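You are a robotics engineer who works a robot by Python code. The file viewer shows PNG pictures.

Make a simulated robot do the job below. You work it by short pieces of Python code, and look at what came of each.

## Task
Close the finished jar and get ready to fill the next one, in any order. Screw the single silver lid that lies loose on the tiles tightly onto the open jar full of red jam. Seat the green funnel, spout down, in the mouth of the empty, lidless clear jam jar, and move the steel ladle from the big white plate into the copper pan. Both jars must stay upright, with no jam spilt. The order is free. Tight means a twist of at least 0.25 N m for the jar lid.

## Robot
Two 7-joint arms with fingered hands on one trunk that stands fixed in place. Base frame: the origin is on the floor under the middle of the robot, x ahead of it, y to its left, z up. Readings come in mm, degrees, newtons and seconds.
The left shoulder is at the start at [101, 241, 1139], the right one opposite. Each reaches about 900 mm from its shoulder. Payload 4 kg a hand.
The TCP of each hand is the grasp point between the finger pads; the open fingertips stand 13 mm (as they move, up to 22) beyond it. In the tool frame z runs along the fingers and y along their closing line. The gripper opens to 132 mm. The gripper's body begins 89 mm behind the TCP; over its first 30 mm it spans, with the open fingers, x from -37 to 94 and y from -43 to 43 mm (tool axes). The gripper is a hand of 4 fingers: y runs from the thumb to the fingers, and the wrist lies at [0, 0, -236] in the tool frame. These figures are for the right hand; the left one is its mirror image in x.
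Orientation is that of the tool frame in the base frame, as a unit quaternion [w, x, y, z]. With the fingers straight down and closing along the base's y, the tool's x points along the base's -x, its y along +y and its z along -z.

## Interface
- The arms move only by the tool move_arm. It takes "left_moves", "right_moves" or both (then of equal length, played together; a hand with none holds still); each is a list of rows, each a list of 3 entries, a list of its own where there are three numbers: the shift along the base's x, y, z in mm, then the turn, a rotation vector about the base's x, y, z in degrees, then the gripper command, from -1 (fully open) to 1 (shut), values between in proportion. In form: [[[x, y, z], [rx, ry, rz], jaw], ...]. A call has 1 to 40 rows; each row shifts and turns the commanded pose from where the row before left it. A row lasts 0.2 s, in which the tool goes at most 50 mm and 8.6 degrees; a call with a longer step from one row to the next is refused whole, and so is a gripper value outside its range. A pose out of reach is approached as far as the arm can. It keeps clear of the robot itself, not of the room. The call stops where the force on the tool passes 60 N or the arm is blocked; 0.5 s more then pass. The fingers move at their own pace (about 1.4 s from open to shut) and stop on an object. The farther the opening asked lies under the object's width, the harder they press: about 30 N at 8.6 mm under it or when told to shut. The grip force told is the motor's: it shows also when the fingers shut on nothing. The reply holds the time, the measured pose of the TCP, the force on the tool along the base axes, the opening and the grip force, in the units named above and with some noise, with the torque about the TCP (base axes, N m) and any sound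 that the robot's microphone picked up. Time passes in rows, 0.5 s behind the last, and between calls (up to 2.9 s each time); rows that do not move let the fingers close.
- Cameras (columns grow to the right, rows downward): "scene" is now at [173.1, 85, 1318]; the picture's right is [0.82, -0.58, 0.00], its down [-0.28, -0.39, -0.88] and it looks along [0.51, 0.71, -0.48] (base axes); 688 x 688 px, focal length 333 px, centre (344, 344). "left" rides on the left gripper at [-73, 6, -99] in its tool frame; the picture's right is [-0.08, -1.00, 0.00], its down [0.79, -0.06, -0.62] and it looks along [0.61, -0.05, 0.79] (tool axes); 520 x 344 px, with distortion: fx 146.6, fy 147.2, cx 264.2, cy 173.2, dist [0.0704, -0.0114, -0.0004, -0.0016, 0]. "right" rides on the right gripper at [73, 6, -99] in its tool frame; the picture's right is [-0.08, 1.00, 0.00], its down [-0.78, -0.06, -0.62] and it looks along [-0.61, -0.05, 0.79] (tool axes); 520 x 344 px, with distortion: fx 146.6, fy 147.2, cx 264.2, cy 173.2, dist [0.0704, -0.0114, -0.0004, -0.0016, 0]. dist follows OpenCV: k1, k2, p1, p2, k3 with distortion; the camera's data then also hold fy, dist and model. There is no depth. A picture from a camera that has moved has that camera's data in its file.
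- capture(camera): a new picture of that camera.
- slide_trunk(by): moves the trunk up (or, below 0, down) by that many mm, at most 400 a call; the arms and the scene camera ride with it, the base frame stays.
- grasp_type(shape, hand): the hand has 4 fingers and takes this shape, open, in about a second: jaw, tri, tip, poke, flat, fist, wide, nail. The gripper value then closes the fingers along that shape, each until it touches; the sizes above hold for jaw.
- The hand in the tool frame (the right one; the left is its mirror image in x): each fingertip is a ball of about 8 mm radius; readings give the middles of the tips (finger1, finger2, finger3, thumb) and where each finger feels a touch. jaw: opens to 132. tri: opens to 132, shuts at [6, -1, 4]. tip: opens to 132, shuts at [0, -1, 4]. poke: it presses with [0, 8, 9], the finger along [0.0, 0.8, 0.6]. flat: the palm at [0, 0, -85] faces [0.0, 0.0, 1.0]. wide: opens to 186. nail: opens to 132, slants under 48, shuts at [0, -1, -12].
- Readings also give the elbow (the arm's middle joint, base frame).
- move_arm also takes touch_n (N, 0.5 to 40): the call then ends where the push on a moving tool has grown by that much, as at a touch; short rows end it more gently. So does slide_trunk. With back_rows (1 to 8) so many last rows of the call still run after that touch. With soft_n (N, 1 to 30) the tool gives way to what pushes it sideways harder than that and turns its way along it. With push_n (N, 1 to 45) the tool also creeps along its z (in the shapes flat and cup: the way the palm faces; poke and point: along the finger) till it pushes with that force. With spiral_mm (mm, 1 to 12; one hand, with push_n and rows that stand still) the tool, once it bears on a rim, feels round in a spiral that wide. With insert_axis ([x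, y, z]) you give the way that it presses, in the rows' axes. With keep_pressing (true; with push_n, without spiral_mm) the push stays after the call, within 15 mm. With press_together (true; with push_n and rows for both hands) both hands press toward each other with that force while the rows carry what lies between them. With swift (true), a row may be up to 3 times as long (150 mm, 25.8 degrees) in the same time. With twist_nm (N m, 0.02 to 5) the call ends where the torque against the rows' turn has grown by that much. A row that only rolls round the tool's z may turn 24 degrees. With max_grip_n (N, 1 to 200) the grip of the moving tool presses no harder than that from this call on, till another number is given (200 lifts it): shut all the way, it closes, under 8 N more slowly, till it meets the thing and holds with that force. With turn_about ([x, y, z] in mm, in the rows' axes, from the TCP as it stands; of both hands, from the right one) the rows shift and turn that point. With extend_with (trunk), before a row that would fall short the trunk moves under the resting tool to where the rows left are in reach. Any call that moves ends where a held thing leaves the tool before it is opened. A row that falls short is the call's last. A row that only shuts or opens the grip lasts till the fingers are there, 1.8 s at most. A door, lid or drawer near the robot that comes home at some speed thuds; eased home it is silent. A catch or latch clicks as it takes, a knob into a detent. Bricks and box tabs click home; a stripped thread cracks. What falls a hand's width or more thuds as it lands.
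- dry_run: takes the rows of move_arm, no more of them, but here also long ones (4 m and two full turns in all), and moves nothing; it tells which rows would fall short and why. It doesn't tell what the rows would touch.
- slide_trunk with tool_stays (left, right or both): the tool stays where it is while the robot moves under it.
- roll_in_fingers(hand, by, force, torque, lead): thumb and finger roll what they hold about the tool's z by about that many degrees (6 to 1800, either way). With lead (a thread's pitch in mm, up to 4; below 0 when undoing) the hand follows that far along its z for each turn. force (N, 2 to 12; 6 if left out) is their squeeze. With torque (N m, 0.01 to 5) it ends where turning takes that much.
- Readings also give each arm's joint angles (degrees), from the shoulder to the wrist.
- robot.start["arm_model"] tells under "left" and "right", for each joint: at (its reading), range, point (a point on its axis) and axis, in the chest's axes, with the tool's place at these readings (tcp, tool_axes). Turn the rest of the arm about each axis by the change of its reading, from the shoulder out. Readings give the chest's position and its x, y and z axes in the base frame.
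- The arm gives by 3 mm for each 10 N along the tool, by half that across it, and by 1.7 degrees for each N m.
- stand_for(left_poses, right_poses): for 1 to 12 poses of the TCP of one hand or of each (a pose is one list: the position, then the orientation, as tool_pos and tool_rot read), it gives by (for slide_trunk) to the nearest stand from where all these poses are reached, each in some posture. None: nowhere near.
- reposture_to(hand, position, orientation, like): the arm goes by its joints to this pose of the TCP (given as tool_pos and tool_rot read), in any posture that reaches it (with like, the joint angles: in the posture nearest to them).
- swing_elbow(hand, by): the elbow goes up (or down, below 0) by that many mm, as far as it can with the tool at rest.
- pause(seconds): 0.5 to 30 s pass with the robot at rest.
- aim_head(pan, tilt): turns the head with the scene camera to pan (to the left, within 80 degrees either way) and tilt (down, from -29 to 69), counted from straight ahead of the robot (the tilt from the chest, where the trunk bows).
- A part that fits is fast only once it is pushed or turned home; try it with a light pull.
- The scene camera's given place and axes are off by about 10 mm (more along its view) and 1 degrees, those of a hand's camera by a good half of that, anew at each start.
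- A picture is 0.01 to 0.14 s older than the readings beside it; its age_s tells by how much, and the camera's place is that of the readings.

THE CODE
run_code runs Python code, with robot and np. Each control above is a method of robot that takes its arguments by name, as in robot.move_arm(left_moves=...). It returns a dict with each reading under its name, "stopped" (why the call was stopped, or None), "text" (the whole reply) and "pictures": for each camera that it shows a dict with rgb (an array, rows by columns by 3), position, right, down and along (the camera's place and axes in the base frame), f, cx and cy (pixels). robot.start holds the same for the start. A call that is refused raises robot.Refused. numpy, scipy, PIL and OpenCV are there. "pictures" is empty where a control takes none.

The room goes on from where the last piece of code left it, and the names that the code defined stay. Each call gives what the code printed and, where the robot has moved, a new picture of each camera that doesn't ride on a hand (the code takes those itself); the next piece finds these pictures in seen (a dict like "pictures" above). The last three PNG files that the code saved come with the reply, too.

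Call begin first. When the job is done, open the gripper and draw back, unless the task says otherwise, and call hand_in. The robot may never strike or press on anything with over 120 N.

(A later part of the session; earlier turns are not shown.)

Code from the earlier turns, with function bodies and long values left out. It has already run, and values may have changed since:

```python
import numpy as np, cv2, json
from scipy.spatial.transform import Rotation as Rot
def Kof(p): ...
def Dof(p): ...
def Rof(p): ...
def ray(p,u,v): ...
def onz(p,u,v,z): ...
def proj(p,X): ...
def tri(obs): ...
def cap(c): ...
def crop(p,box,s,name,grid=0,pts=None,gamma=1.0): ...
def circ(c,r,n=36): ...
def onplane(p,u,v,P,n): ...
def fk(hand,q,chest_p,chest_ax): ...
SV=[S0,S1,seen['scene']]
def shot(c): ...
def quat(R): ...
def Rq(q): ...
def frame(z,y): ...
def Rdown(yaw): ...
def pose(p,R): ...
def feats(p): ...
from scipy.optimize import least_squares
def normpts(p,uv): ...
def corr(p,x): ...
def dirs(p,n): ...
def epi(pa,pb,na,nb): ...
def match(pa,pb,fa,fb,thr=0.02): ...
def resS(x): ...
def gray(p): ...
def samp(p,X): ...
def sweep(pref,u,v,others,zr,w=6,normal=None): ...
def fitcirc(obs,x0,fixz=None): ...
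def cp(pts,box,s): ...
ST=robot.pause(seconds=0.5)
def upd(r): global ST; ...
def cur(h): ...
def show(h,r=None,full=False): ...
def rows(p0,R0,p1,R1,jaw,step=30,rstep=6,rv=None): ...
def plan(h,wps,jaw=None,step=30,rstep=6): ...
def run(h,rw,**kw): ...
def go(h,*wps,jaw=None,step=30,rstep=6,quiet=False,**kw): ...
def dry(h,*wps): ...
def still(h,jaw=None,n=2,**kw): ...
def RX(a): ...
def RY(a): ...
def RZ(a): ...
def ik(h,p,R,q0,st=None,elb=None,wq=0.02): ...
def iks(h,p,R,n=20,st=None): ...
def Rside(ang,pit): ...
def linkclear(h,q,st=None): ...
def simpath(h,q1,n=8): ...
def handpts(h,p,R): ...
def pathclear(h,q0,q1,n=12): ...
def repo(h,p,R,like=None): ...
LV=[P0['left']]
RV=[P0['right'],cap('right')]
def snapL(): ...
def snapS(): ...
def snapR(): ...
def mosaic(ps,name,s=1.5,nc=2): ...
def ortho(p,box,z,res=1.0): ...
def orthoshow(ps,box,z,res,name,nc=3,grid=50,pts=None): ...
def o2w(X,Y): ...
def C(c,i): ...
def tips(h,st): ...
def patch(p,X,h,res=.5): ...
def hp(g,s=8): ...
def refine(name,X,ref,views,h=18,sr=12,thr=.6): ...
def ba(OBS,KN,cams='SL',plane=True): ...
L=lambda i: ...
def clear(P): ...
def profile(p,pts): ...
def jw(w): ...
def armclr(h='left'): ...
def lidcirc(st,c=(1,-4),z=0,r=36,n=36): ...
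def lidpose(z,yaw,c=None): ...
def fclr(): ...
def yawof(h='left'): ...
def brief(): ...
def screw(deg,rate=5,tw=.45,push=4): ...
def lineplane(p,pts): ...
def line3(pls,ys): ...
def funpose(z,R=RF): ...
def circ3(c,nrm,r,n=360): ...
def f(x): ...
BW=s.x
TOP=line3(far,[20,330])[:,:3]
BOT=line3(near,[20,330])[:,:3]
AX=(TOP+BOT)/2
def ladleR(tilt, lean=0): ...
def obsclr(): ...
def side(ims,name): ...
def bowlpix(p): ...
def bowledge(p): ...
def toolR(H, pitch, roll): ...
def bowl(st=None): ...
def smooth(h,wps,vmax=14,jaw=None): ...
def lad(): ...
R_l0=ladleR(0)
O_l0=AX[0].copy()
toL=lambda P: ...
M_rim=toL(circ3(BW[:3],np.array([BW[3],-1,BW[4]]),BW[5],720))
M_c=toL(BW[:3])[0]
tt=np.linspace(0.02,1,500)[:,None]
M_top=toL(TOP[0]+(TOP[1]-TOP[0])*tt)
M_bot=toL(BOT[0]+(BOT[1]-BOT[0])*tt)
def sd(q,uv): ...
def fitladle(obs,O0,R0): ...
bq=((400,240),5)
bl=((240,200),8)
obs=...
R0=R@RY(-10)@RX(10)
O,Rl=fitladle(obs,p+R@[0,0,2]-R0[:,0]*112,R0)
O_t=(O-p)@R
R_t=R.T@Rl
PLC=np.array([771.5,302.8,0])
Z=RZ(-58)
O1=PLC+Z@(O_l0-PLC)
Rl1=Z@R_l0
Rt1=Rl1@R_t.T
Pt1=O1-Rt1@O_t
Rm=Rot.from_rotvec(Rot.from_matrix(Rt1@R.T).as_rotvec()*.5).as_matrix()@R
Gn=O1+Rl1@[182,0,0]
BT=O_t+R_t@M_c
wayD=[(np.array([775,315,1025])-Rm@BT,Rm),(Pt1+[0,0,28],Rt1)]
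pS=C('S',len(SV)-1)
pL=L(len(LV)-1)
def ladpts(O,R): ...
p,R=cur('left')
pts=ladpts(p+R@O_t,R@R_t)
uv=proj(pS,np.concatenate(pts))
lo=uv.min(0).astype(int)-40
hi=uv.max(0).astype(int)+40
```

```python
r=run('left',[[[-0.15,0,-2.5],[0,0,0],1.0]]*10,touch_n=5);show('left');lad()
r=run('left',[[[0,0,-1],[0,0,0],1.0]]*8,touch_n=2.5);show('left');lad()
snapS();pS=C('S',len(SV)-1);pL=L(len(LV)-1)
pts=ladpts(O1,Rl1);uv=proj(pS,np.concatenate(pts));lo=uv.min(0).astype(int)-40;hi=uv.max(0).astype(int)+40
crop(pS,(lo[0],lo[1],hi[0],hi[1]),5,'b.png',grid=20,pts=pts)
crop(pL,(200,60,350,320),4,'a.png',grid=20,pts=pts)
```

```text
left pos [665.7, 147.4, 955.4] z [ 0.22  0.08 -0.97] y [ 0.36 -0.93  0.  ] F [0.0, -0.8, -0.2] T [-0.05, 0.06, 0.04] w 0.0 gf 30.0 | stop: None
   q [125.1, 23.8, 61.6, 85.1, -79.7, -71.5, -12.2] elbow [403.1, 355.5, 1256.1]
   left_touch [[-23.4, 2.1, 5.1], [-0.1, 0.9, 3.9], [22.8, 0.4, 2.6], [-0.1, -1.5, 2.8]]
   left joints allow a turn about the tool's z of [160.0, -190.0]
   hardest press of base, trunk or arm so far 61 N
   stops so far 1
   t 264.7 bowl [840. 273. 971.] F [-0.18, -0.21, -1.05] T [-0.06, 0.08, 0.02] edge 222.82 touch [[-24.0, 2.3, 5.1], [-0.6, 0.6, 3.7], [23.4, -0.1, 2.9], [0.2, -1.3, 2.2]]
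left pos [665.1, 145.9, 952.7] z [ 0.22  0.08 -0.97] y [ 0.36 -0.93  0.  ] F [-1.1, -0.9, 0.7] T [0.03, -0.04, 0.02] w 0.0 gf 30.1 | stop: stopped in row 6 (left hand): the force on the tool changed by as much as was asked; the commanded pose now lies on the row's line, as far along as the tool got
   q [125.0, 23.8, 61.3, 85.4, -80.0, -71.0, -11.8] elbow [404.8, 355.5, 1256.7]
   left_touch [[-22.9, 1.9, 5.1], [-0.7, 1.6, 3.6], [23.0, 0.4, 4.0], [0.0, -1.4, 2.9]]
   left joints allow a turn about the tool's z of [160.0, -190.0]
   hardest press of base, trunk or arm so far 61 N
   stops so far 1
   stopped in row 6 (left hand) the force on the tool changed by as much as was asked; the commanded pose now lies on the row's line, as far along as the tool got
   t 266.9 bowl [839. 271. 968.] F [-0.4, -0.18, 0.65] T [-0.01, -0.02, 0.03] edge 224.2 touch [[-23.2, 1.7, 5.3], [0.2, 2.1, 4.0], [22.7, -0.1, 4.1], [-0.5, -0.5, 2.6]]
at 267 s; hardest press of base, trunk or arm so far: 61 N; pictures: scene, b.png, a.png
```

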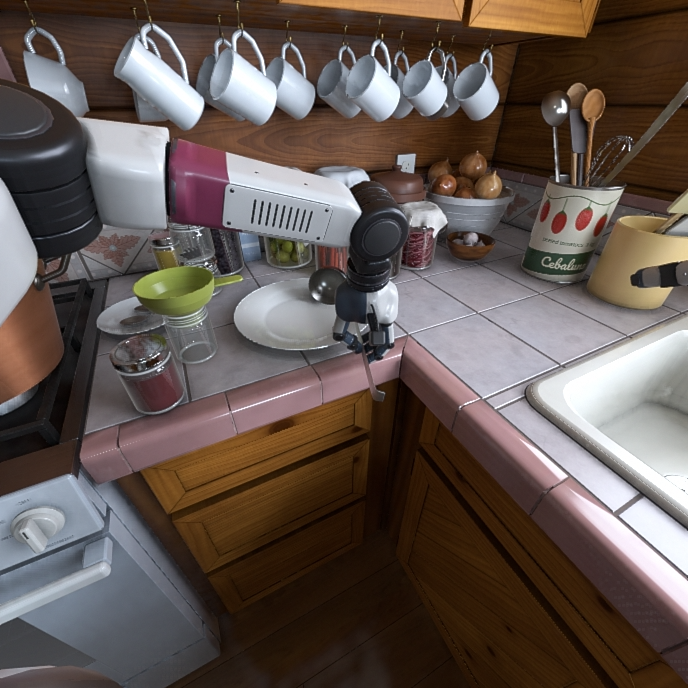

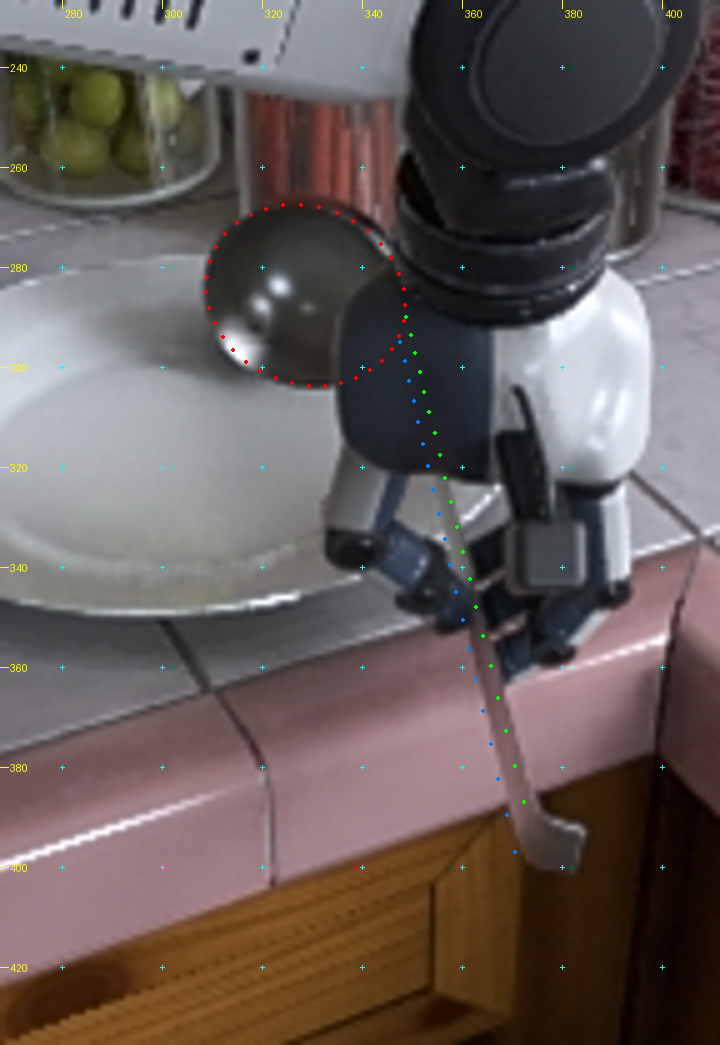

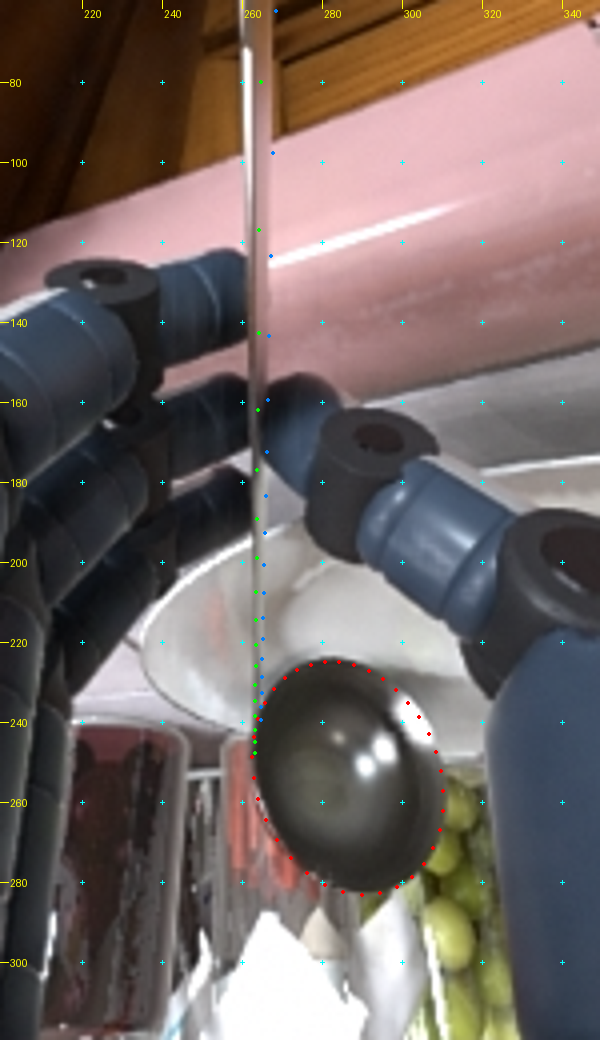

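```python
still('left',jw(8),1);upd(robot.pause(seconds=1));show('left');print(bowledge(cap('left')))
still('left',jw(24),1);upd(robot.pause(seconds=1));print(bowledge(cap('left')))
r=go('left',(cur('left')[0]+[0,0,32],None),step=6,touch_n=3)
SG=188.
Rg=Rl1@RY(3);Gn=O1+Rl1@[SG,0,0];print(Gn,Rg)
dry('left',(Gn+[0,0,35],Rg),(Gn+[0,0,4],Rg))
r=go('left',(Gn+[0,0,35],Rg),step=12,rstep=3);obsclr()
snapL();snapS();snapR();pS=C('S',len(SV)-1);pL=L(len(LV)-1)
crop(pS,(280,240,410,420),6,'b.png',grid=20,pts=pts)
crop(pL,(200,0,370,320),4,'a.png',grid=20,pts=pts+[tips('left',ST)])
uv=proj(RV[-1],np.concatenate(pts));lo=np.maximum(0,uv.min(0).astype(int)-30);hi=uv.max(0).astype(int)+30
crop(RV[-1],(lo[0],lo[1],hi[0],hi[1]),6,'c.png',grid=20,pts=pts)
```

```text
left pos [665.4, 145.9, 952.4] z [ 0.21  0.08 -0.97] y [ 0.36 -0.93  0.  ] F [0.2, -0.1, -0.8] T [0.03, 0.02, -0.01] w 7.9 gf 0.1 | stop: None
   q [124.8, 23.7, 61.4, 84.8, -79.5, -71.2, -12.4] elbow [406.3, 356.0, 1254.3]
   left_mean force [-0.04, -0.18, -0.23]
   hardest press of base, trunk or arm so far 61 N
   stops so far 1
225.57
225.6
left pos [665.2, 146.9, 985.8] z [ 0.21  0.08 -0.97] y [ 0.36 -0.93  0.  ] F [-0.5, -0.2, -0.6] T [-0.01, 0.02, 0.02] w 24.0 gf 0.1 | stop: None
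   q [127.7, 23.6, 62.1, 83.9, -76.7, -73.8, -14.1] elbow [400.0, 355.7, 1270.0]
   left joints allow a turn about the tool's z of [160.0, -190.0]
   hardest press of base, trunk or arm so far 61 N
   stops so far 1
[734.86 179.3  955.63] [[ 0.9   0.42  0.09]
 [ 0.42 -0.91  0.04]
 [ 0.1   0.   -0.99]]
every row is in reach
left fingertips at the last pose, as now bent (base frame): [[723.0, 152.0, 951.0], [744.0, 160.0, 954.0], [765.0, 170.0, 956.0], [727.0, 198.0, 956.0]]
left pos [734.4, 177.9, 989.4] z [ 0.09  0.04 -0.99] y [ 0.41 -0.91  0.  ] F [-0.5, 0.5, 0.4] T [0.03, 0.0, 0.0] w 24.0 gf 0.2 | stop: None
   q [118.7, 15.3, 65.1, 50.3, -68.9, -82.9, -34.7] elbow [426.2, 303.8, 1230.3]
   left joints allow a turn about the tool's z of [140.0, -210.0]
   hardest press of base, trunk or arm so far 61 N
   stops so far 1
   axis to pan 253 funnel 215 jam 234 cab 317 elbow [ 425.  305. 1232.] wrist [ 712.  168. 1224.]
at 275 s; hardest press of base, trunk or arm so far: 61 N; pictures: scene, b.png, a.png, c.png
```

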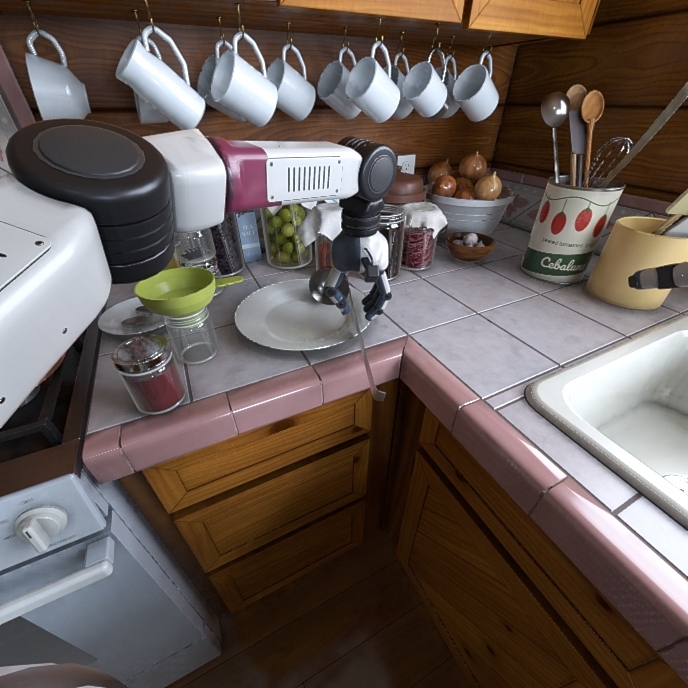

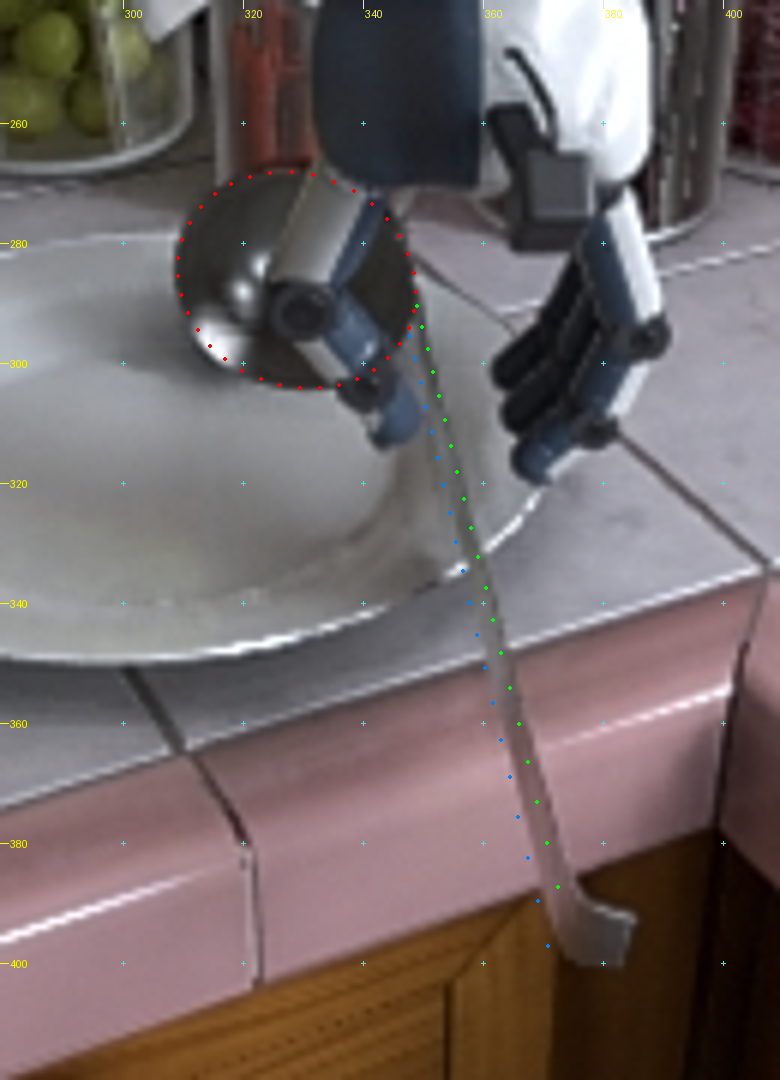

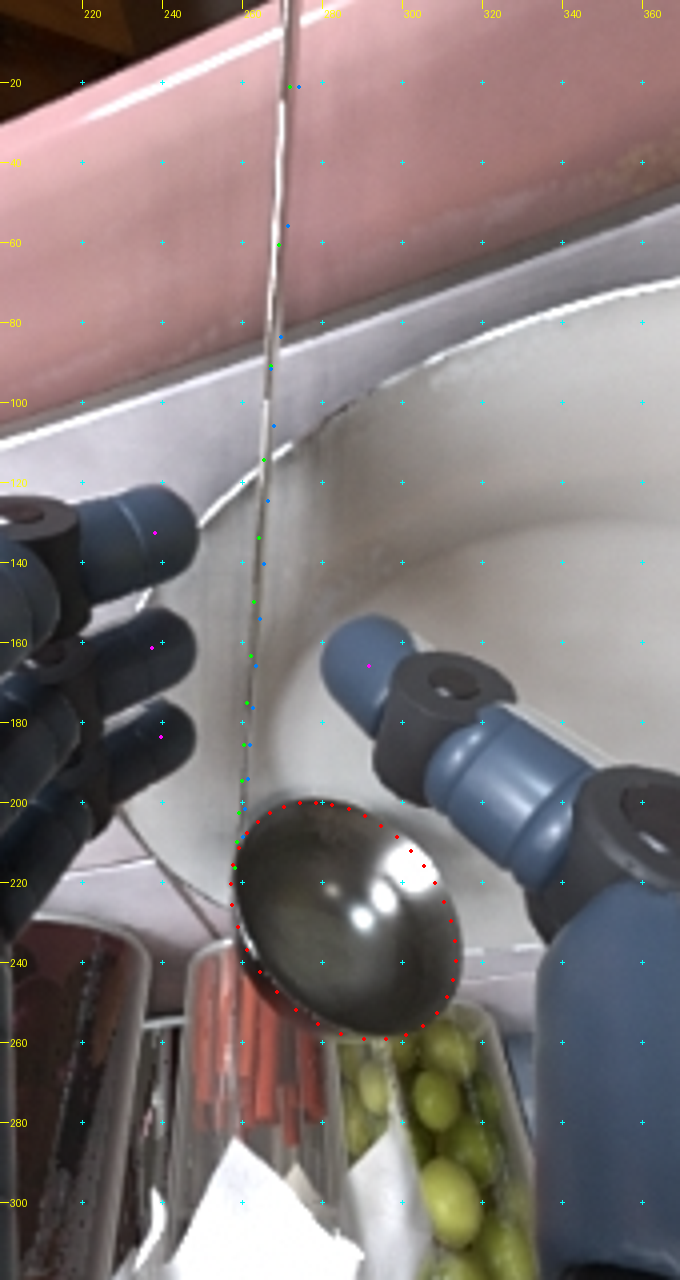

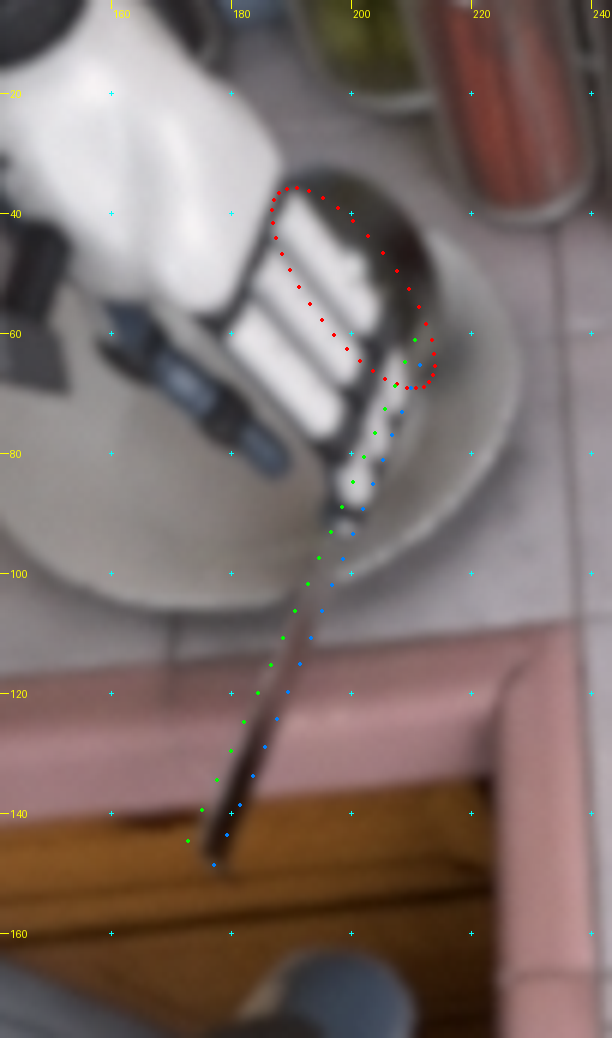

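```python
SG=195.;Rg=Rl1@RX(3);Gn=O1+Rl1@[SG,0.3,0];Pg=Gn-Rg[:,2]*3.8
still('left',jw(20),1)
r=go('left',(Pg+[0,0,14],Rg),step=6,rstep=2,touch_n=3)
r=go('left',(Pg,Rg),step=3,touch_n=2.5);print(Pg,tips('left',ST))
if not r['stopped']:
    still('left',1.0,3,max_grip_n=6);upd(robot.pause(seconds=.7));show('left',full=True)
    still('left',1.0,3,max_grip_n=200);upd(robot.pause(seconds=.7));show('left',full=True)
    snapL();i1=len(LV)-1;e0=LV[-1]
    r=run('left',smooth('left',[(cur('left')[0]+[-4,0,35],cur('left')[1])],vmax=5))
    snapL();i2=len(LV)-1;print(ST['left_mean force'],ST['left_torque'])
    upd(robot.pause(seconds=3));snapL();i3=len(LV)-1;show('left',full=True)
    side([crop(L(a),(220,60,350,330),3.5,'a.png',grid=20) for a in [i1,i2,i3]],'a.png')
```

```text
left pos [741.8, 181.3, 973.5] z [ 0.03  0.07 -1.  ] y [ 0.43 -0.9  -0.05] F [0.2, -0.1, -0.9] T [0.02, -0.01, -0.03] w 18.5 gf 0.0 | stop: None
   q [115.1, 9.7, 64.2, 38.2, -67.6, -87.3, -39.9] elbow [435.5, 272.9, 1212.9]
   left joints allow a turn about the tool's z of [130.0, -220.0]
   hardest press of base, trunk or arm so far 61 N
   stops so far 1
left pos [742.0, 181.1, 961.1] z [ 0.02  0.07 -1.  ] y [ 0.42 -0.9  -0.05] F [0.5, -0.3, 0.9] T [-0.05, -0.01, 0.04] w 18.5 gf 0.1 | stop: None
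   q [114.0, 9.7, 63.8, 38.2, -67.4, -86.4, -40.1] elbow [437.1, 275.2, 1205.1]
   left_touch [None, [-3.1, 17.5, 14.4], None, None]
   left joints allow a turn about the tool's z of [130.0, -220.0]
   hardest press of base, trunk or arm so far 61 N
   stops so far 1
[741.24 181.7  959.79] [[729.06 155.97 953.75]
 [750.17 164.44 953.93]
 [769.79 174.6  954.99]
 [732.96 198.94 958.01]]
left pos [741.8, 182.3, 959.7] z [ 0.02  0.07 -1.  ] y [ 0.42 -0.91 -0.05] F [0.0, -1.5, -1.2] T [-0.02, -0.03, -0.03] w 0.0 gf 6.2 | stop: None
   q [114.0, 9.7, 63.8, 38.3, -67.4, -86.3, -40.1] elbow [437.1, 275.2, 1205.1]
   left_mean force [0.09, -1.26, 0.18]
   left_fingertips [[-22.5, 7.5, 5.9], [-0.3, 7.5, 5.0], [24.0, 6.4, 6.1], [0.2, -8.9, 4.5]]
   left_touch [[-21.1, 2.4, 7.7], [-0.2, 1.1, 5.6], [23.0, 0.7, 6.5], [-0.6, -1.6, 3.7]]
   hardest press of base, trunk or arm so far 61 N
   stops so far 1
left pos [741.8, 182.0, 959.5] z [ 0.02  0.07 -1.  ] y [ 0.43 -0.9  -0.05] F [0.8, -2.0, -0.2] T [-0.06, 0.03, 0.02] w 0.0 gf 29.8 | stop: None
   q [113.9, 9.7, 63.8, 38.1, -67.3, -86.4, -40.1] elbow [437.1, 275.2, 1205.1]
   left_mean force [0.62, -2.52, 0.16]
   left_fingertips [[-22.9, 6.2, 5.1], [-0.3, 7.5, 5.0], [23.5, 6.2, 5.5], [-1.0, -7.1, 3.2]]
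   left_touch [[-22.6, 2.1, 6.5], [-0.3, 1.0, 4.3], [22.8, 0.6, 5.6], [0.4, -1.1, 3.0]]
   hardest press of base, trunk or arm so far 61 N
   stops so far 1
[-0.07, 0.13, -1.37] [-0.09, 0.1, 0.02]
left pos [737.9, 182.1, 994.8] z [ 0.02  0.07 -1.  ] y [ 0.43 -0.9  -0.05] F [0.1, 0.0, -1.2] T [-0.07, 0.11, 0.02] w 0.0 gf 30.2 | stop: None
   q [116.4, 9.9, 66.3, 37.8, -68.3, -90.2, -40.2] elbow [434.8, 273.0, 1220.2]
   left_mean force [-0.01, -0.1, -1.54]
   left_fingertips [[-22.5, 6.2, 5.2], [-0.5, 6.2, 5.0], [23.5, 6.2, 5.5], [-1.0, -7.1, 3.2]]
   left_touch [[-22.2, 0.7, 4.9], [0.5, 0.6, 4.0], [23.0, 1.0, 4.6], [0.2, -0.9, 3.1]]
   hardest press of base, trunk or arm so far 61 N
   stops so far 1
at 289 s; hardest press of base, trunk or arm so far: 61 N; pictures: scene, a.png
```

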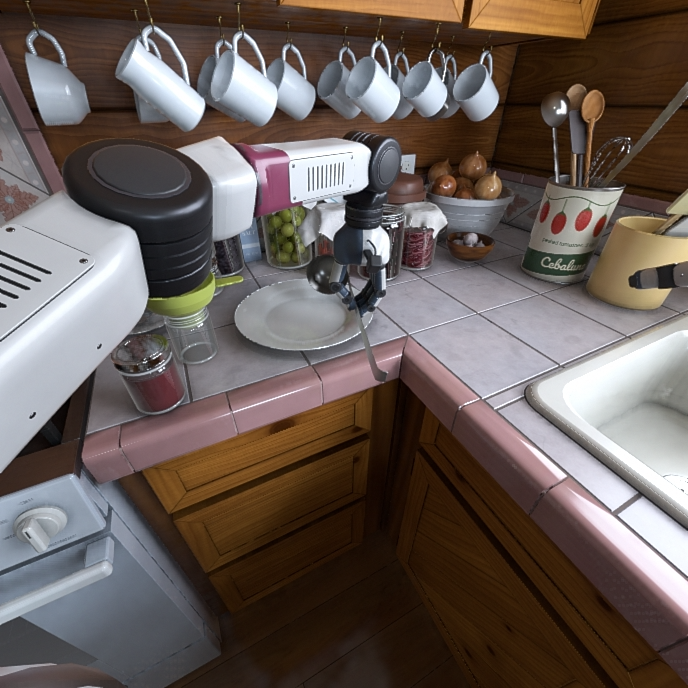

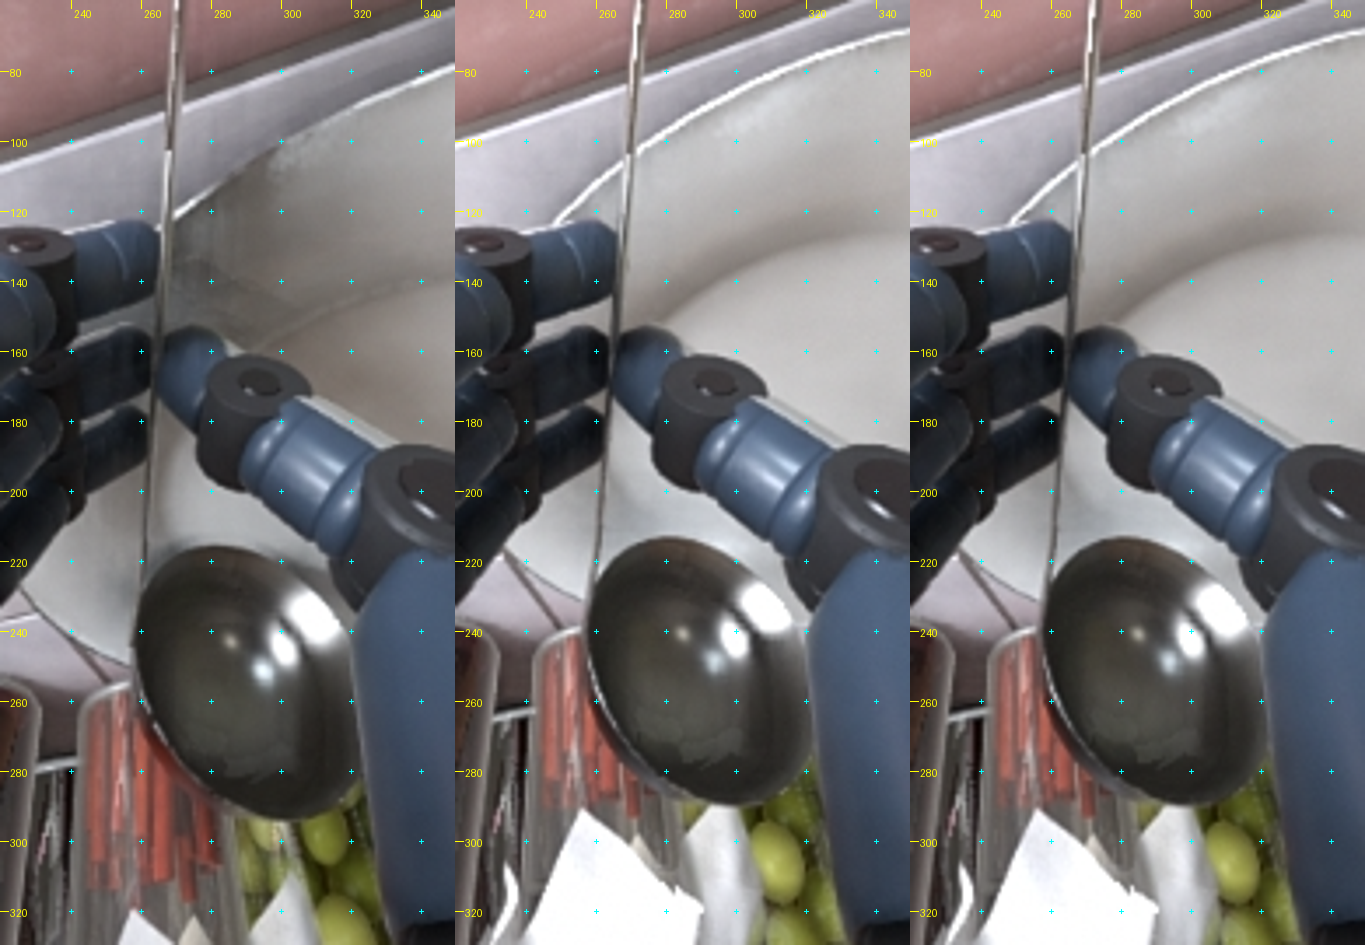

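```python
def bowledge(p):
    g=gray(p);prof=g[195:330,276:286].mean(1);d=np.gradient(prof)
    k=np.argmin(d[3:40])+3;w=np.clip(-d[k-2:k+3],0,None);return round(float(195+(np.arange(k-2,k+3)*w).sum()/w.sum()),2)
print(bowledge(LV[-1]))
R_t=RX(-2)@RY(-1.5);O_t=np.array([0,0,3.8])-R_t[:,0]*195;BT=O_t+R_t@M_c;print(BT)
way=[((700,170,1075),toolR(40,6,0)),((620,190,1165),toolR(65,8,8))]
dry('left',*way)
r=run('left',smooth('left',way,vmax=13));show('left');obsclr();lad()
if not r['stopped']:
    r=upd(robot.slide_trunk(by=140,tool_stays='both'));print(r['chest position'],r['chest axes'][0],r['trunk travel left (down, up)'],r['stopped']);show('left');show('right');obsclr();lad()
    robot.aim_head(pan=62,tilt=12)
```

```text
213.1
[127.7  -40.93   4.77]
every row is in reach
left fingertips at the last pose, as now bent (base frame): [[616.0, 167.0, 1158.0], [626.0, 188.0, 1162.0], [636.0, 209.0, 1164.0], [614.0, 193.0, 1162.0]]
left pos [619.8, 189.5, 1165.1] z [ 0.18  0.07 -0.98] y [ 0.89 -0.44  0.13] F [0.6, 0.5, -1.3] T [-0.17, 0.06, -0.01] w 0.0 gf 30.4 | stop: None
   q [145.5, 28.2, 65.1, 80.0, -62.8, -91.0, 18.7] elbow [339.6, 378.7, 1345.4]
   left_touch [[-23.4, 0.7, 6.1], [0.1, 1.1, 4.8], [23.3, 0.3, 4.5], [-0.1, -1.1, 4.5]]
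   left joints allow a turn about the tool's z of [190.0, -200.0]
   hardest press of base, trunk or arm so far 61 N
   stops so far 1
   axis to pan 267 funnel 338 jam 328 cab 347 elbow [ 339.  380. 1346.] wrist [ 577.  175. 1396.]
   t 293.7 bowl [ 638.  322. 1173.] F [0.4, 0.08, -1.67] T [-0.15, 0.04, 0.01] edge 212.7 touch [[-22.7, 0.5, 5.4], [0.4, 0.8, 5.5], [23.0, 1.3, 5.2], [0.0, -1.2, 3.8]]
[31.0, 0.3, 1282.9] [1.0, 0.0, -0.0055] [-294.0, 57.0] None
left pos [619.8, 189.1, 1164.7] z [ 0.18  0.07 -0.98] y [ 0.89 -0.44  0.13] F [0.2, 0.0, -1.4] T [-0.14, 0.0, -0.01] w 0.0 gf 29.9 | stop: None
   q [122.2, 26.6, 57.7, 81.1, -69.3, -75.0, 19.9] elbow [329.4, 375.3, 1437.1]
   left_touch [[-23.4, 1.2, 4.6], [0.3, 1.3, 4.5], [23.3, 1.2, 5.2], [0.1, -1.7, 3.5]]
   hardest press of base, trunk or arm so far 61 N
   stops so far 1
right pos [610.3, -191.5, 1169.6] z [ 0.63  0.56 -0.53] y [ 0.67 -0.75 -0.  ] F [-0.5, 0.1, 0.2] T [0.0, -0.02, 0.02] w 96.7 gf 0.0 | stop: None
   q [122.0, 59.9, 52.3, 112.4, -90.4, -18.1, 103.0] elbow [225.9, -524.8, 1368.5]
   hardest press of base, trunk or arm so far 61 N
   stops so far 1
   axis to pan 348 funnel 383 jam 415 cab 348 elbow [ 330.  372. 1437.] wrist [ 576.  175. 1396.]
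   t 297.0 bowl [ 638.  322. 1172.] F [0.22, -0.09, -2.0] T [-0.11, 0.07, 0.07] edge 212.26 touch [[-22.4, 0.7, 4.9], [-0.3, 1.6, 5.0], [23.3, 0.8, 4.9], [-0.5, -0.7, 4.1]]
at 299 s; hardest press of base, trunk or arm so far: 61 N; pictures: scene
```

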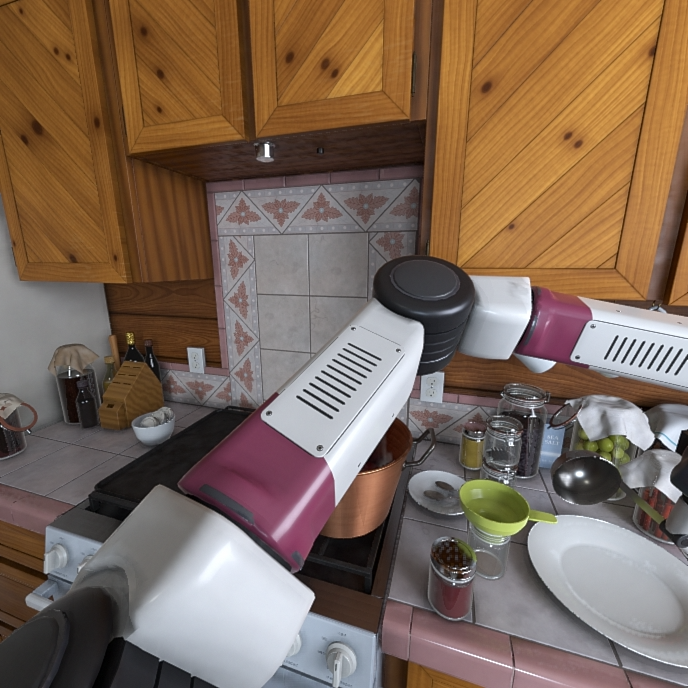

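```python
PC=np.array([407,691.])
def panpose(H,pitch,roll,b,zb):
    R=toolR(H,pitch,roll);a=np.radians(H+11);B=np.array([PC[0]+b*np.cos(a),PC[1]+b*np.sin(a),zb]);return B-R@BT,R
def rimgap(p,R):
    Q=p+R@O_t+M_bot@(R@R_t).T;r=np.hypot(*(Q[:,:2]-PC).T);k=np.argmin(np.abs(r-152));return round(float(Q[k,2]-1133),1),round(float(M_bot[k,0])),round(float(r[k]))
def handgap(p,R):
    Lh=np.array([[23,30,0],[-23,30,0],[0,-30,0],[32,55,-40],[-32,55,-40],[0,-60,-40],[-94,0,-95],[40,43,-95],[40,-43,-95],[45,0,-190],[0,0,13],[23,8,13]],float);Q=p+Lh@R.T
    r=np.hypot(*(Q[:,:2]-PC).T);rw=106+(np.minimum(Q[:,2],1131)-957)/174*45
    return round(float(np.hypot(rw-r,np.maximum(0,Q[:,2]-1133)).min())),round(float(Q[:,2].min()))
q0=np.array(ST['left_joint angles'])
for H in [50,70,90,110]:
  for roll in [0,12,25]:
    p,R=panpose(H,-33,roll,50,1003)
    q,e,P=ik('left',p,R,[120,50,30,60,-50,-90,40]);
    pts=[P[a]+(P[b]-P[a])*t for a,b in [(1,3),(3,5)] for t in np.linspace(0,1,12)]
    print(H,roll,p.round(0),'q',q.round(0),round(e,1),'elb',P[3].round(0),'wr',P[5].round(0),'clr',np.array([clear(x) for x in pts]).min(0).round(0),rimgap(p,R),handgap(p,R))
```

```text
50 0 [ 395.  628. 1077.] q [ 109.   62.   41.   36.  -48. -111.  -72.] 0.0 elb [ 228.  535. 1319.] wr [ 478.  727. 1275.] clr [142. 176.] (-7.9, 90, 152) (43, 1053)
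50 12 [ 397.  633. 1084.] q [ 109.   66.   45.   34.  -42. -110.  -72.] 0.1 elb [ 207.  547. 1313.] wr [ 440.  761. 1278.] clr [145. 211.] (2.3, 85, 152) (54, 1062)
50 25 [ 397.  639. 1091.] q [ 109.   72.   47.   33.  -35. -108.  -72.] 0.1 elb [ 181.  560. 1304.] wr [ 395.  793. 1271.] clr [138. 259.] (13.2, 79, 152) (68, 1071)
70 0 [ 418.  628. 1077.] q [ 106.   63.   44.   31.  -41. -109.  -56.] 0.1 elb [ 227.  536. 1310.] wr [ 462.  749. 1275.] clr [142. 194.] (-7.9, 90, 152) (43, 1053)
70 12 [ 417.  633. 1084.] q [ 115.   72.   44.   41.  -39. -101.  -52.] 0.0 elb [ 175.  561. 1315.] wr [ 414.  768. 1278.] clr [145. 231.] (2.3, 85, 152) (54, 1062)
70 25 [ 415.  639. 1091.] q [125.  82.  43.  50. -39. -94. -48.] 0.0 elb [ 119.  579. 1302.] wr [ 361.  782. 1270.] clr [137. 279.] (13.2, 79, 152) (68, 1071)
90 0 [ 438.  636. 1077.] q [ 108.   66.   45.   33.  -36. -102.  -38.] 0.0 elb [ 209.  547. 1310.] wr [ 438.  764. 1275.] clr [142. 215.] (-7.9, 90, 152) (43, 1053)
90 12 [ 436.  640. 1084.] q [124.  79.  42.  50. -41. -90. -31.] 0.0 elb [ 136.  574. 1312.] wr [ 387.  766. 1278.] clr [145. 249.] (2.3, 85, 152) (54, 1062)
90 25 [ 433.  645. 1091.] q [135.  93.  47.  64. -53. -82. -23.] 0.0 elb [  67.  586. 1270.] wr [ 333.  761. 1270.] clr [137. 294.] (13.2, 79, 152) (68, 1071)
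110 0 [ 455.  650. 1077.] q [115.  72.  43.  41. -35. -91. -19.] 0.0 elb [ 175.  562. 1315.] wr [ 411.  771. 1275.] clr [142. 235.] (-7.9, 90, 152) (43, 1053)
110 12 [ 452.  653. 1084.] q [133.  87.  42.  61. -51. -79.  -8.] 0.0 elb [  95.  583. 1293.] wr [ 363.  755. 1278.] clr [145. 264.] (2.3, 85, 152) (54, 1062)
110 25 [ 447.  656. 1091.] q [133. 101.  55.  77. -66. -71.   1.] 0.0 elb [  33.  583. 1242.] wr [ 313.  732. 1270.] clr [131. 302.] (13.2, 79, 152) (68, 1071)
at 299 s; hardest press of base, trunk or arm so far: 61 N; pictures: none, as the robot has not moved
```

```python
wA=((560,300,1220),toolR(80,8,10));wB=((490,450,1240),toolR(92,3,12));wC=panpose(100,-10,12,10,1205)
wD=panpose(100,-37,12,35,1120);wE=panpose(100,-37,12,48,1003);wF=panpose(100,-32,12,48,1003)
for w in [wA,wB,wC,wD,wE,wF]: print(np.round(w[0]),(w[0]+w[1]@BT).round(0),'wr',(w[0]-236*w[1][:,2]).round(0),rimgap(np.array(w[0]),w[1]),handgap(np.array(w[0]),w[1]))
r=dry('left',wA,wB,wC,wD,wE,wF)
if r['text'].startswith('every'):
    r=run('left',smooth('left',[wA,wB],vmax=15));show('left');obsclr();lad()
    if not r['stopped']:
        r=run('left',smooth('left',[wC],vmax=13));show('left');obsclr();lad()
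    robot.aim_head(pan=62,tilt=25)
    p,R=cur('left');crop(L(len(LV)-1),(60,0,480,344),3.2,'a.png',grid=20,pts=[circ([*PC,1131],153.5,72),circ([*PC,1010],120,72)])
```

```text
[ 560  300 1220] [ 543.  433. 1226.] wr [ 514.  275. 1450.] (90.7, 312, 326) (266, 1207)
[ 490  450 1240] [ 447.  577. 1234.] wr [ 441.  436. 1471.] (100.2, 307, 152) (129, 1227)
[ 463.  586. 1240.] [ 403.  700. 1205.] wr [ 408.  616. 1467.] (102.0, 163, 152) (99, 1225)
[ 449.  638. 1207.] [ 394.  724. 1120.] wr [ 377.  766. 1392.] (128.6, 92, 152) (99, 1185)
[ 445.  650. 1090.] [ 390.  736. 1003.] wr [ 372.  778. 1275.] (21.8, 75, 152) (60, 1068)
[ 446.  643. 1082.] [ 390.  736. 1003.] wr [ 376.  755. 1278.] (-3.8, 90, 152) (51, 1060)
every row is in reach
left fingertips at the last pose, as now bent (base frame): [[457.0, 624.0, 1092.0], [452.0, 643.0, 1079.0], [449.0, 662.0, 1067.0], [439.0, 640.0, 1079.0]]
left pos [491.0, 450.9, 1241.1] z [ 0.21  0.06 -0.98] y [0.98 0.03 0.21] F [0.9, 1.1, -1.6] T [-0.14, -0.06, -0.01] w 0.0 gf 30.6 | stop: None
   q [149.2, 66.7, 47.2, 99.2, -76.3, -90.5, 27.3] elbow [149.0, 549.0, 1410.5]
   left_touch [[-23.4, 0.7, 6.0], [-0.2, 1.0, 5.1], [23.1, 1.1, 5.0], [-0.6, -1.1, 4.0]]
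   left joints allow a turn about the tool's z of [200.0, -150.0]
   hardest press of base, trunk or arm so far 61 N
   stops so far 1
   axis to pan 304 funnel 417 jam 445 cab 255 elbow [ 149.  548. 1406.] wrist [ 440.  437. 1471.]
   t 304.2 bowl [ 447.  577. 1235.] F [0.04, -0.07, -1.13] T [-0.16, -0.07, -0.03] edge 234.3 touch [[-22.8, 1.2, 4.7], [0.2, 1.8, 5.4], [22.8, 0.5, 4.9], [0.3, -0.6, 4.4]]
left pos [460.5, 586.1, 1239.0] z [ 0.23 -0.13 -0.96] y [0.96 0.2  0.21] F [0.7, -0.3, -2.0] T [-0.09, -0.06, 0.0] w 0.0 gf 29.5 | stop: None
   q [154.2, 78.2, 44.9, 79.0, -74.3, -96.3, 10.0] elbow [112.0, 571.9, 1353.1]
   left_touch [[-23.3, 0.7, 5.1], [0.1, 1.6, 4.7], [22.4, 0.1, 5.5], [0.1, -1.0, 4.3]]
   left joints allow a turn about the tool's z of [180.0, -160.0]
   hardest press of base, trunk or arm so far 61 N
   stops so far 1
   axis to pan 267 funnel 446 jam 462 cab 173 elbow [ 110.  573. 1356.] wrist [ 405.  618. 1466.]
   t 307.8 bowl [ 401.  701. 1204.] F [-0.09, -0.39, -1.39] T [-0.11, -0.06, -0.04] edge 208.9 touch [[-23.6, 0.2, 5.3], [0.0, 1.4, 5.6], [23.5, 0.4, 4.3], [-0.4, -2.0, 4.2]]
at 309 s; hardest press of base, trunk or arm so far: 61 N; pictures: scene, a.png
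```

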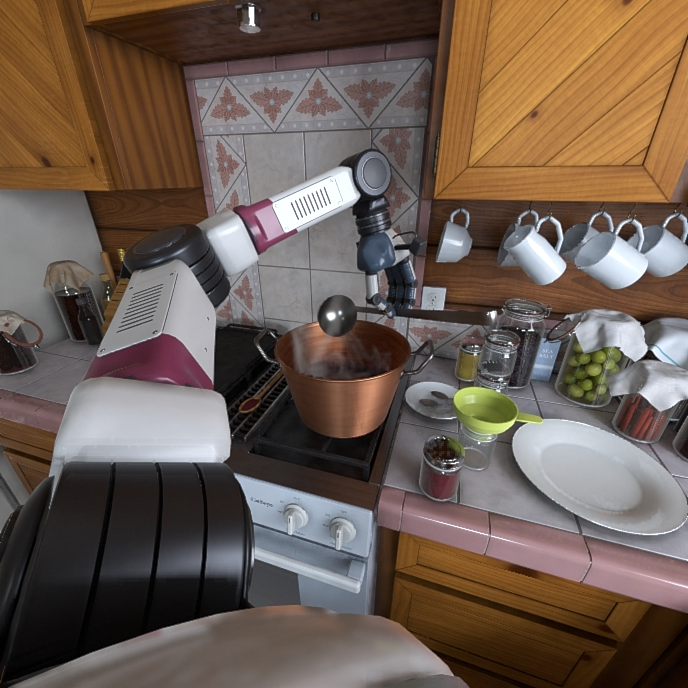

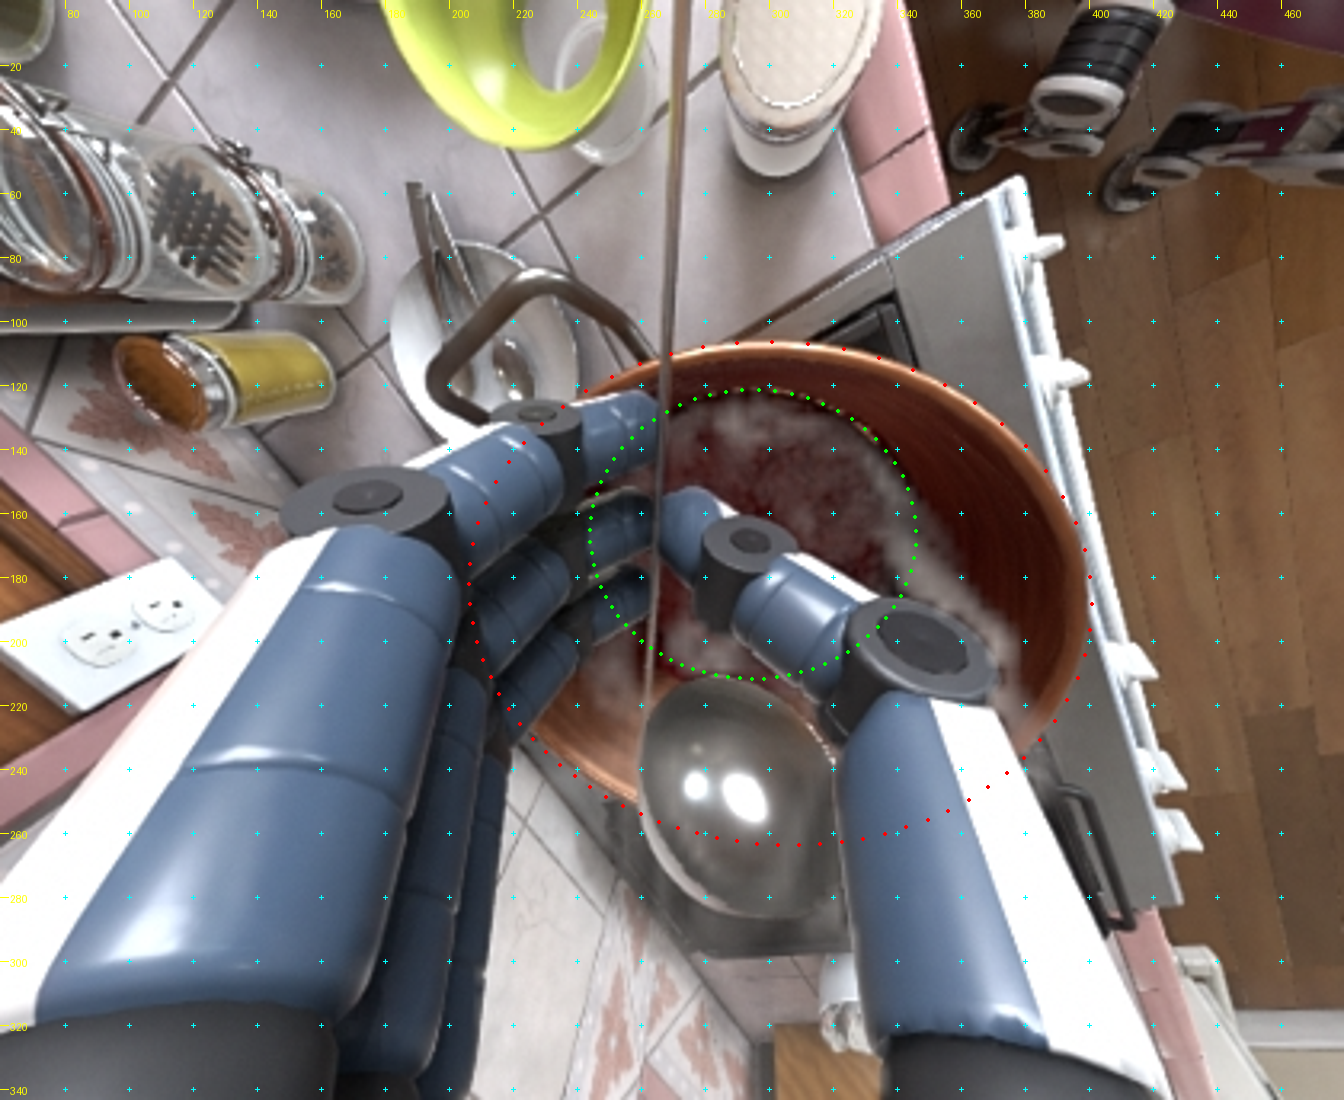

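```python
r=run('left',smooth('left',[wD],vmax=11));show('left');obsclr();lad()
if not r['stopped']:
    r=run('left',smooth('left',[panpose(100,-37,12,42,1065)],vmax=8),touch_n=3);show('left');obsclr();lad()
if not r['stopped']:
    r=run('left',[[[-0.05,0.2,-2.5],[0,0,0],1.0]]*20,touch_n=2.0);show('left');obsclr();lad()
print(rimgap(*cur('left')),handgap(*cur('left')))
snapS();p,R=cur('left');pts=ladpts(p+R@O_t,R@R_t)
crop(L(len(LV)-1),(100,0,480,344),3.2,'a.png',grid=20,pts=pts+[circ([*PC,1131],153.5,72),circ([*PC,1010],120,72)])
crop(C('S',len(SV)-1),(240,220,500,450),5,'b.png',grid=20,pts=pts)
```

```text
left pos [450.3, 638.9, 1206.7] z [ 0.31 -0.54 -0.78] y [0.94 0.29 0.17] F [0.3, 0.5, -0.8] T [-0.1, -0.07, -0.01] w 0.0 gf 29.6 | stop: None
   q [140.1, 77.5, 44.2, 48.7, -46.0, -98.5, -12.5] elbow [128.7, 573.8, 1342.7]
   left_touch [[-23.1, 1.0, 4.8], [-0.9, 1.3, 5.2], [21.9, 0.2, 5.4], [0.1, -1.7, 4.3]]
   left joints allow a turn about the tool's z of [160.0, -190.0]
   hardest press of base, trunk or arm so far 61 N
   stops so far 1
   axis to pan 230 funnel 456 jam 458 cab 222 elbow [ 129.  572. 1342.] wrist [ 376.  766. 1392.]
   t 312.8 bowl [ 396.  722. 1122.] F [0.05, -0.04, -1.38] T [-0.1, -0.03, -0.03] edge 198.67 touch [[-22.8, 1.4, 4.7], [-0.1, 1.0, 4.9], [23.8, 0.8, 5.5], [-0.7, -2.0, 4.1]]
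left pos [445.1, 644.8, 1149.6] z [ 0.31 -0.54 -0.78] y [0.94 0.29 0.16] F [-0.6, 0.4, -0.8] T [-0.08, -0.06, 0.03] w 0.0 gf 29.8 | stop: None
   q [135.1, 80.1, 41.8, 50.3, -43.7, -93.2, -17.0] elbow [122.7, 580.0, 1323.7]
   left_touch [[-23.3, 1.0, 4.5], [0.0, 0.8, 4.9], [22.8, 0.6, 4.4], [-0.4, -1.8, 4.5]]
   left joints allow a turn about the tool's z of [150.0, -190.0]
   hardest press of base, trunk or arm so far 61 N
   stops so far 1
   axis to pan 196 funnel 429 jam 436 cab 239 elbow [ 123.  576. 1323.] wrist [ 373.  773. 1335.]
   t 316.5 bowl [ 390.  731. 1063.] F [0.31, 0.21, -1.46] T [-0.09, -0.06, -0.01] edge 198.69 touch [[-23.6, 0.4, 5.7], [0.2, 1.3, 4.9], [22.7, 0.4, 5.0], [-0.1, -1.6, 4.4]]
left pos [445.7, 648.6, 1100.5] z [ 0.3  -0.54 -0.78] y [0.94 0.29 0.16] F [-0.6, 0.4, -1.5] T [-0.07, -0.05, -0.01] w 0.0 gf 29.8 | stop: None
   q [128.1, 80.3, 39.5, 49.8, -38.6, -88.0, -22.6] elbow [127.2, 577.3, 1312.8]
   left_touch [[-22.5, 1.0, 4.8], [0.5, 0.8, 5.0], [23.4, 0.1, 5.3], [0.0, -3.0, 4.2]]
   left joints allow a turn about the tool's z of [150.0, -200.0]
   hardest press of base, trunk or arm so far 61 N
   stops so far 1
   axis to pan 152 funnel 405 jam 414 cab 262 elbow [ 126.  577. 1312.] wrist [ 372.  777. 1285.]
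   t 321.4 bowl [ 389.  733. 1013.] F [0.16, 0.17, -1.58] T [-0.09, 0.0, -0.02] edge 229.41 touch [[-23.7, 0.9, 4.9], [0.0, 1.2, 5.4], [22.1, -0.3, 5.2], [-0.1, -2.1, 4.4]]
(29.6, 78, 152) (61, 1078)
at 321 s; hardest press of base, trunk or arm so far: 61 N; pictures: scene, a.png, b.png
```

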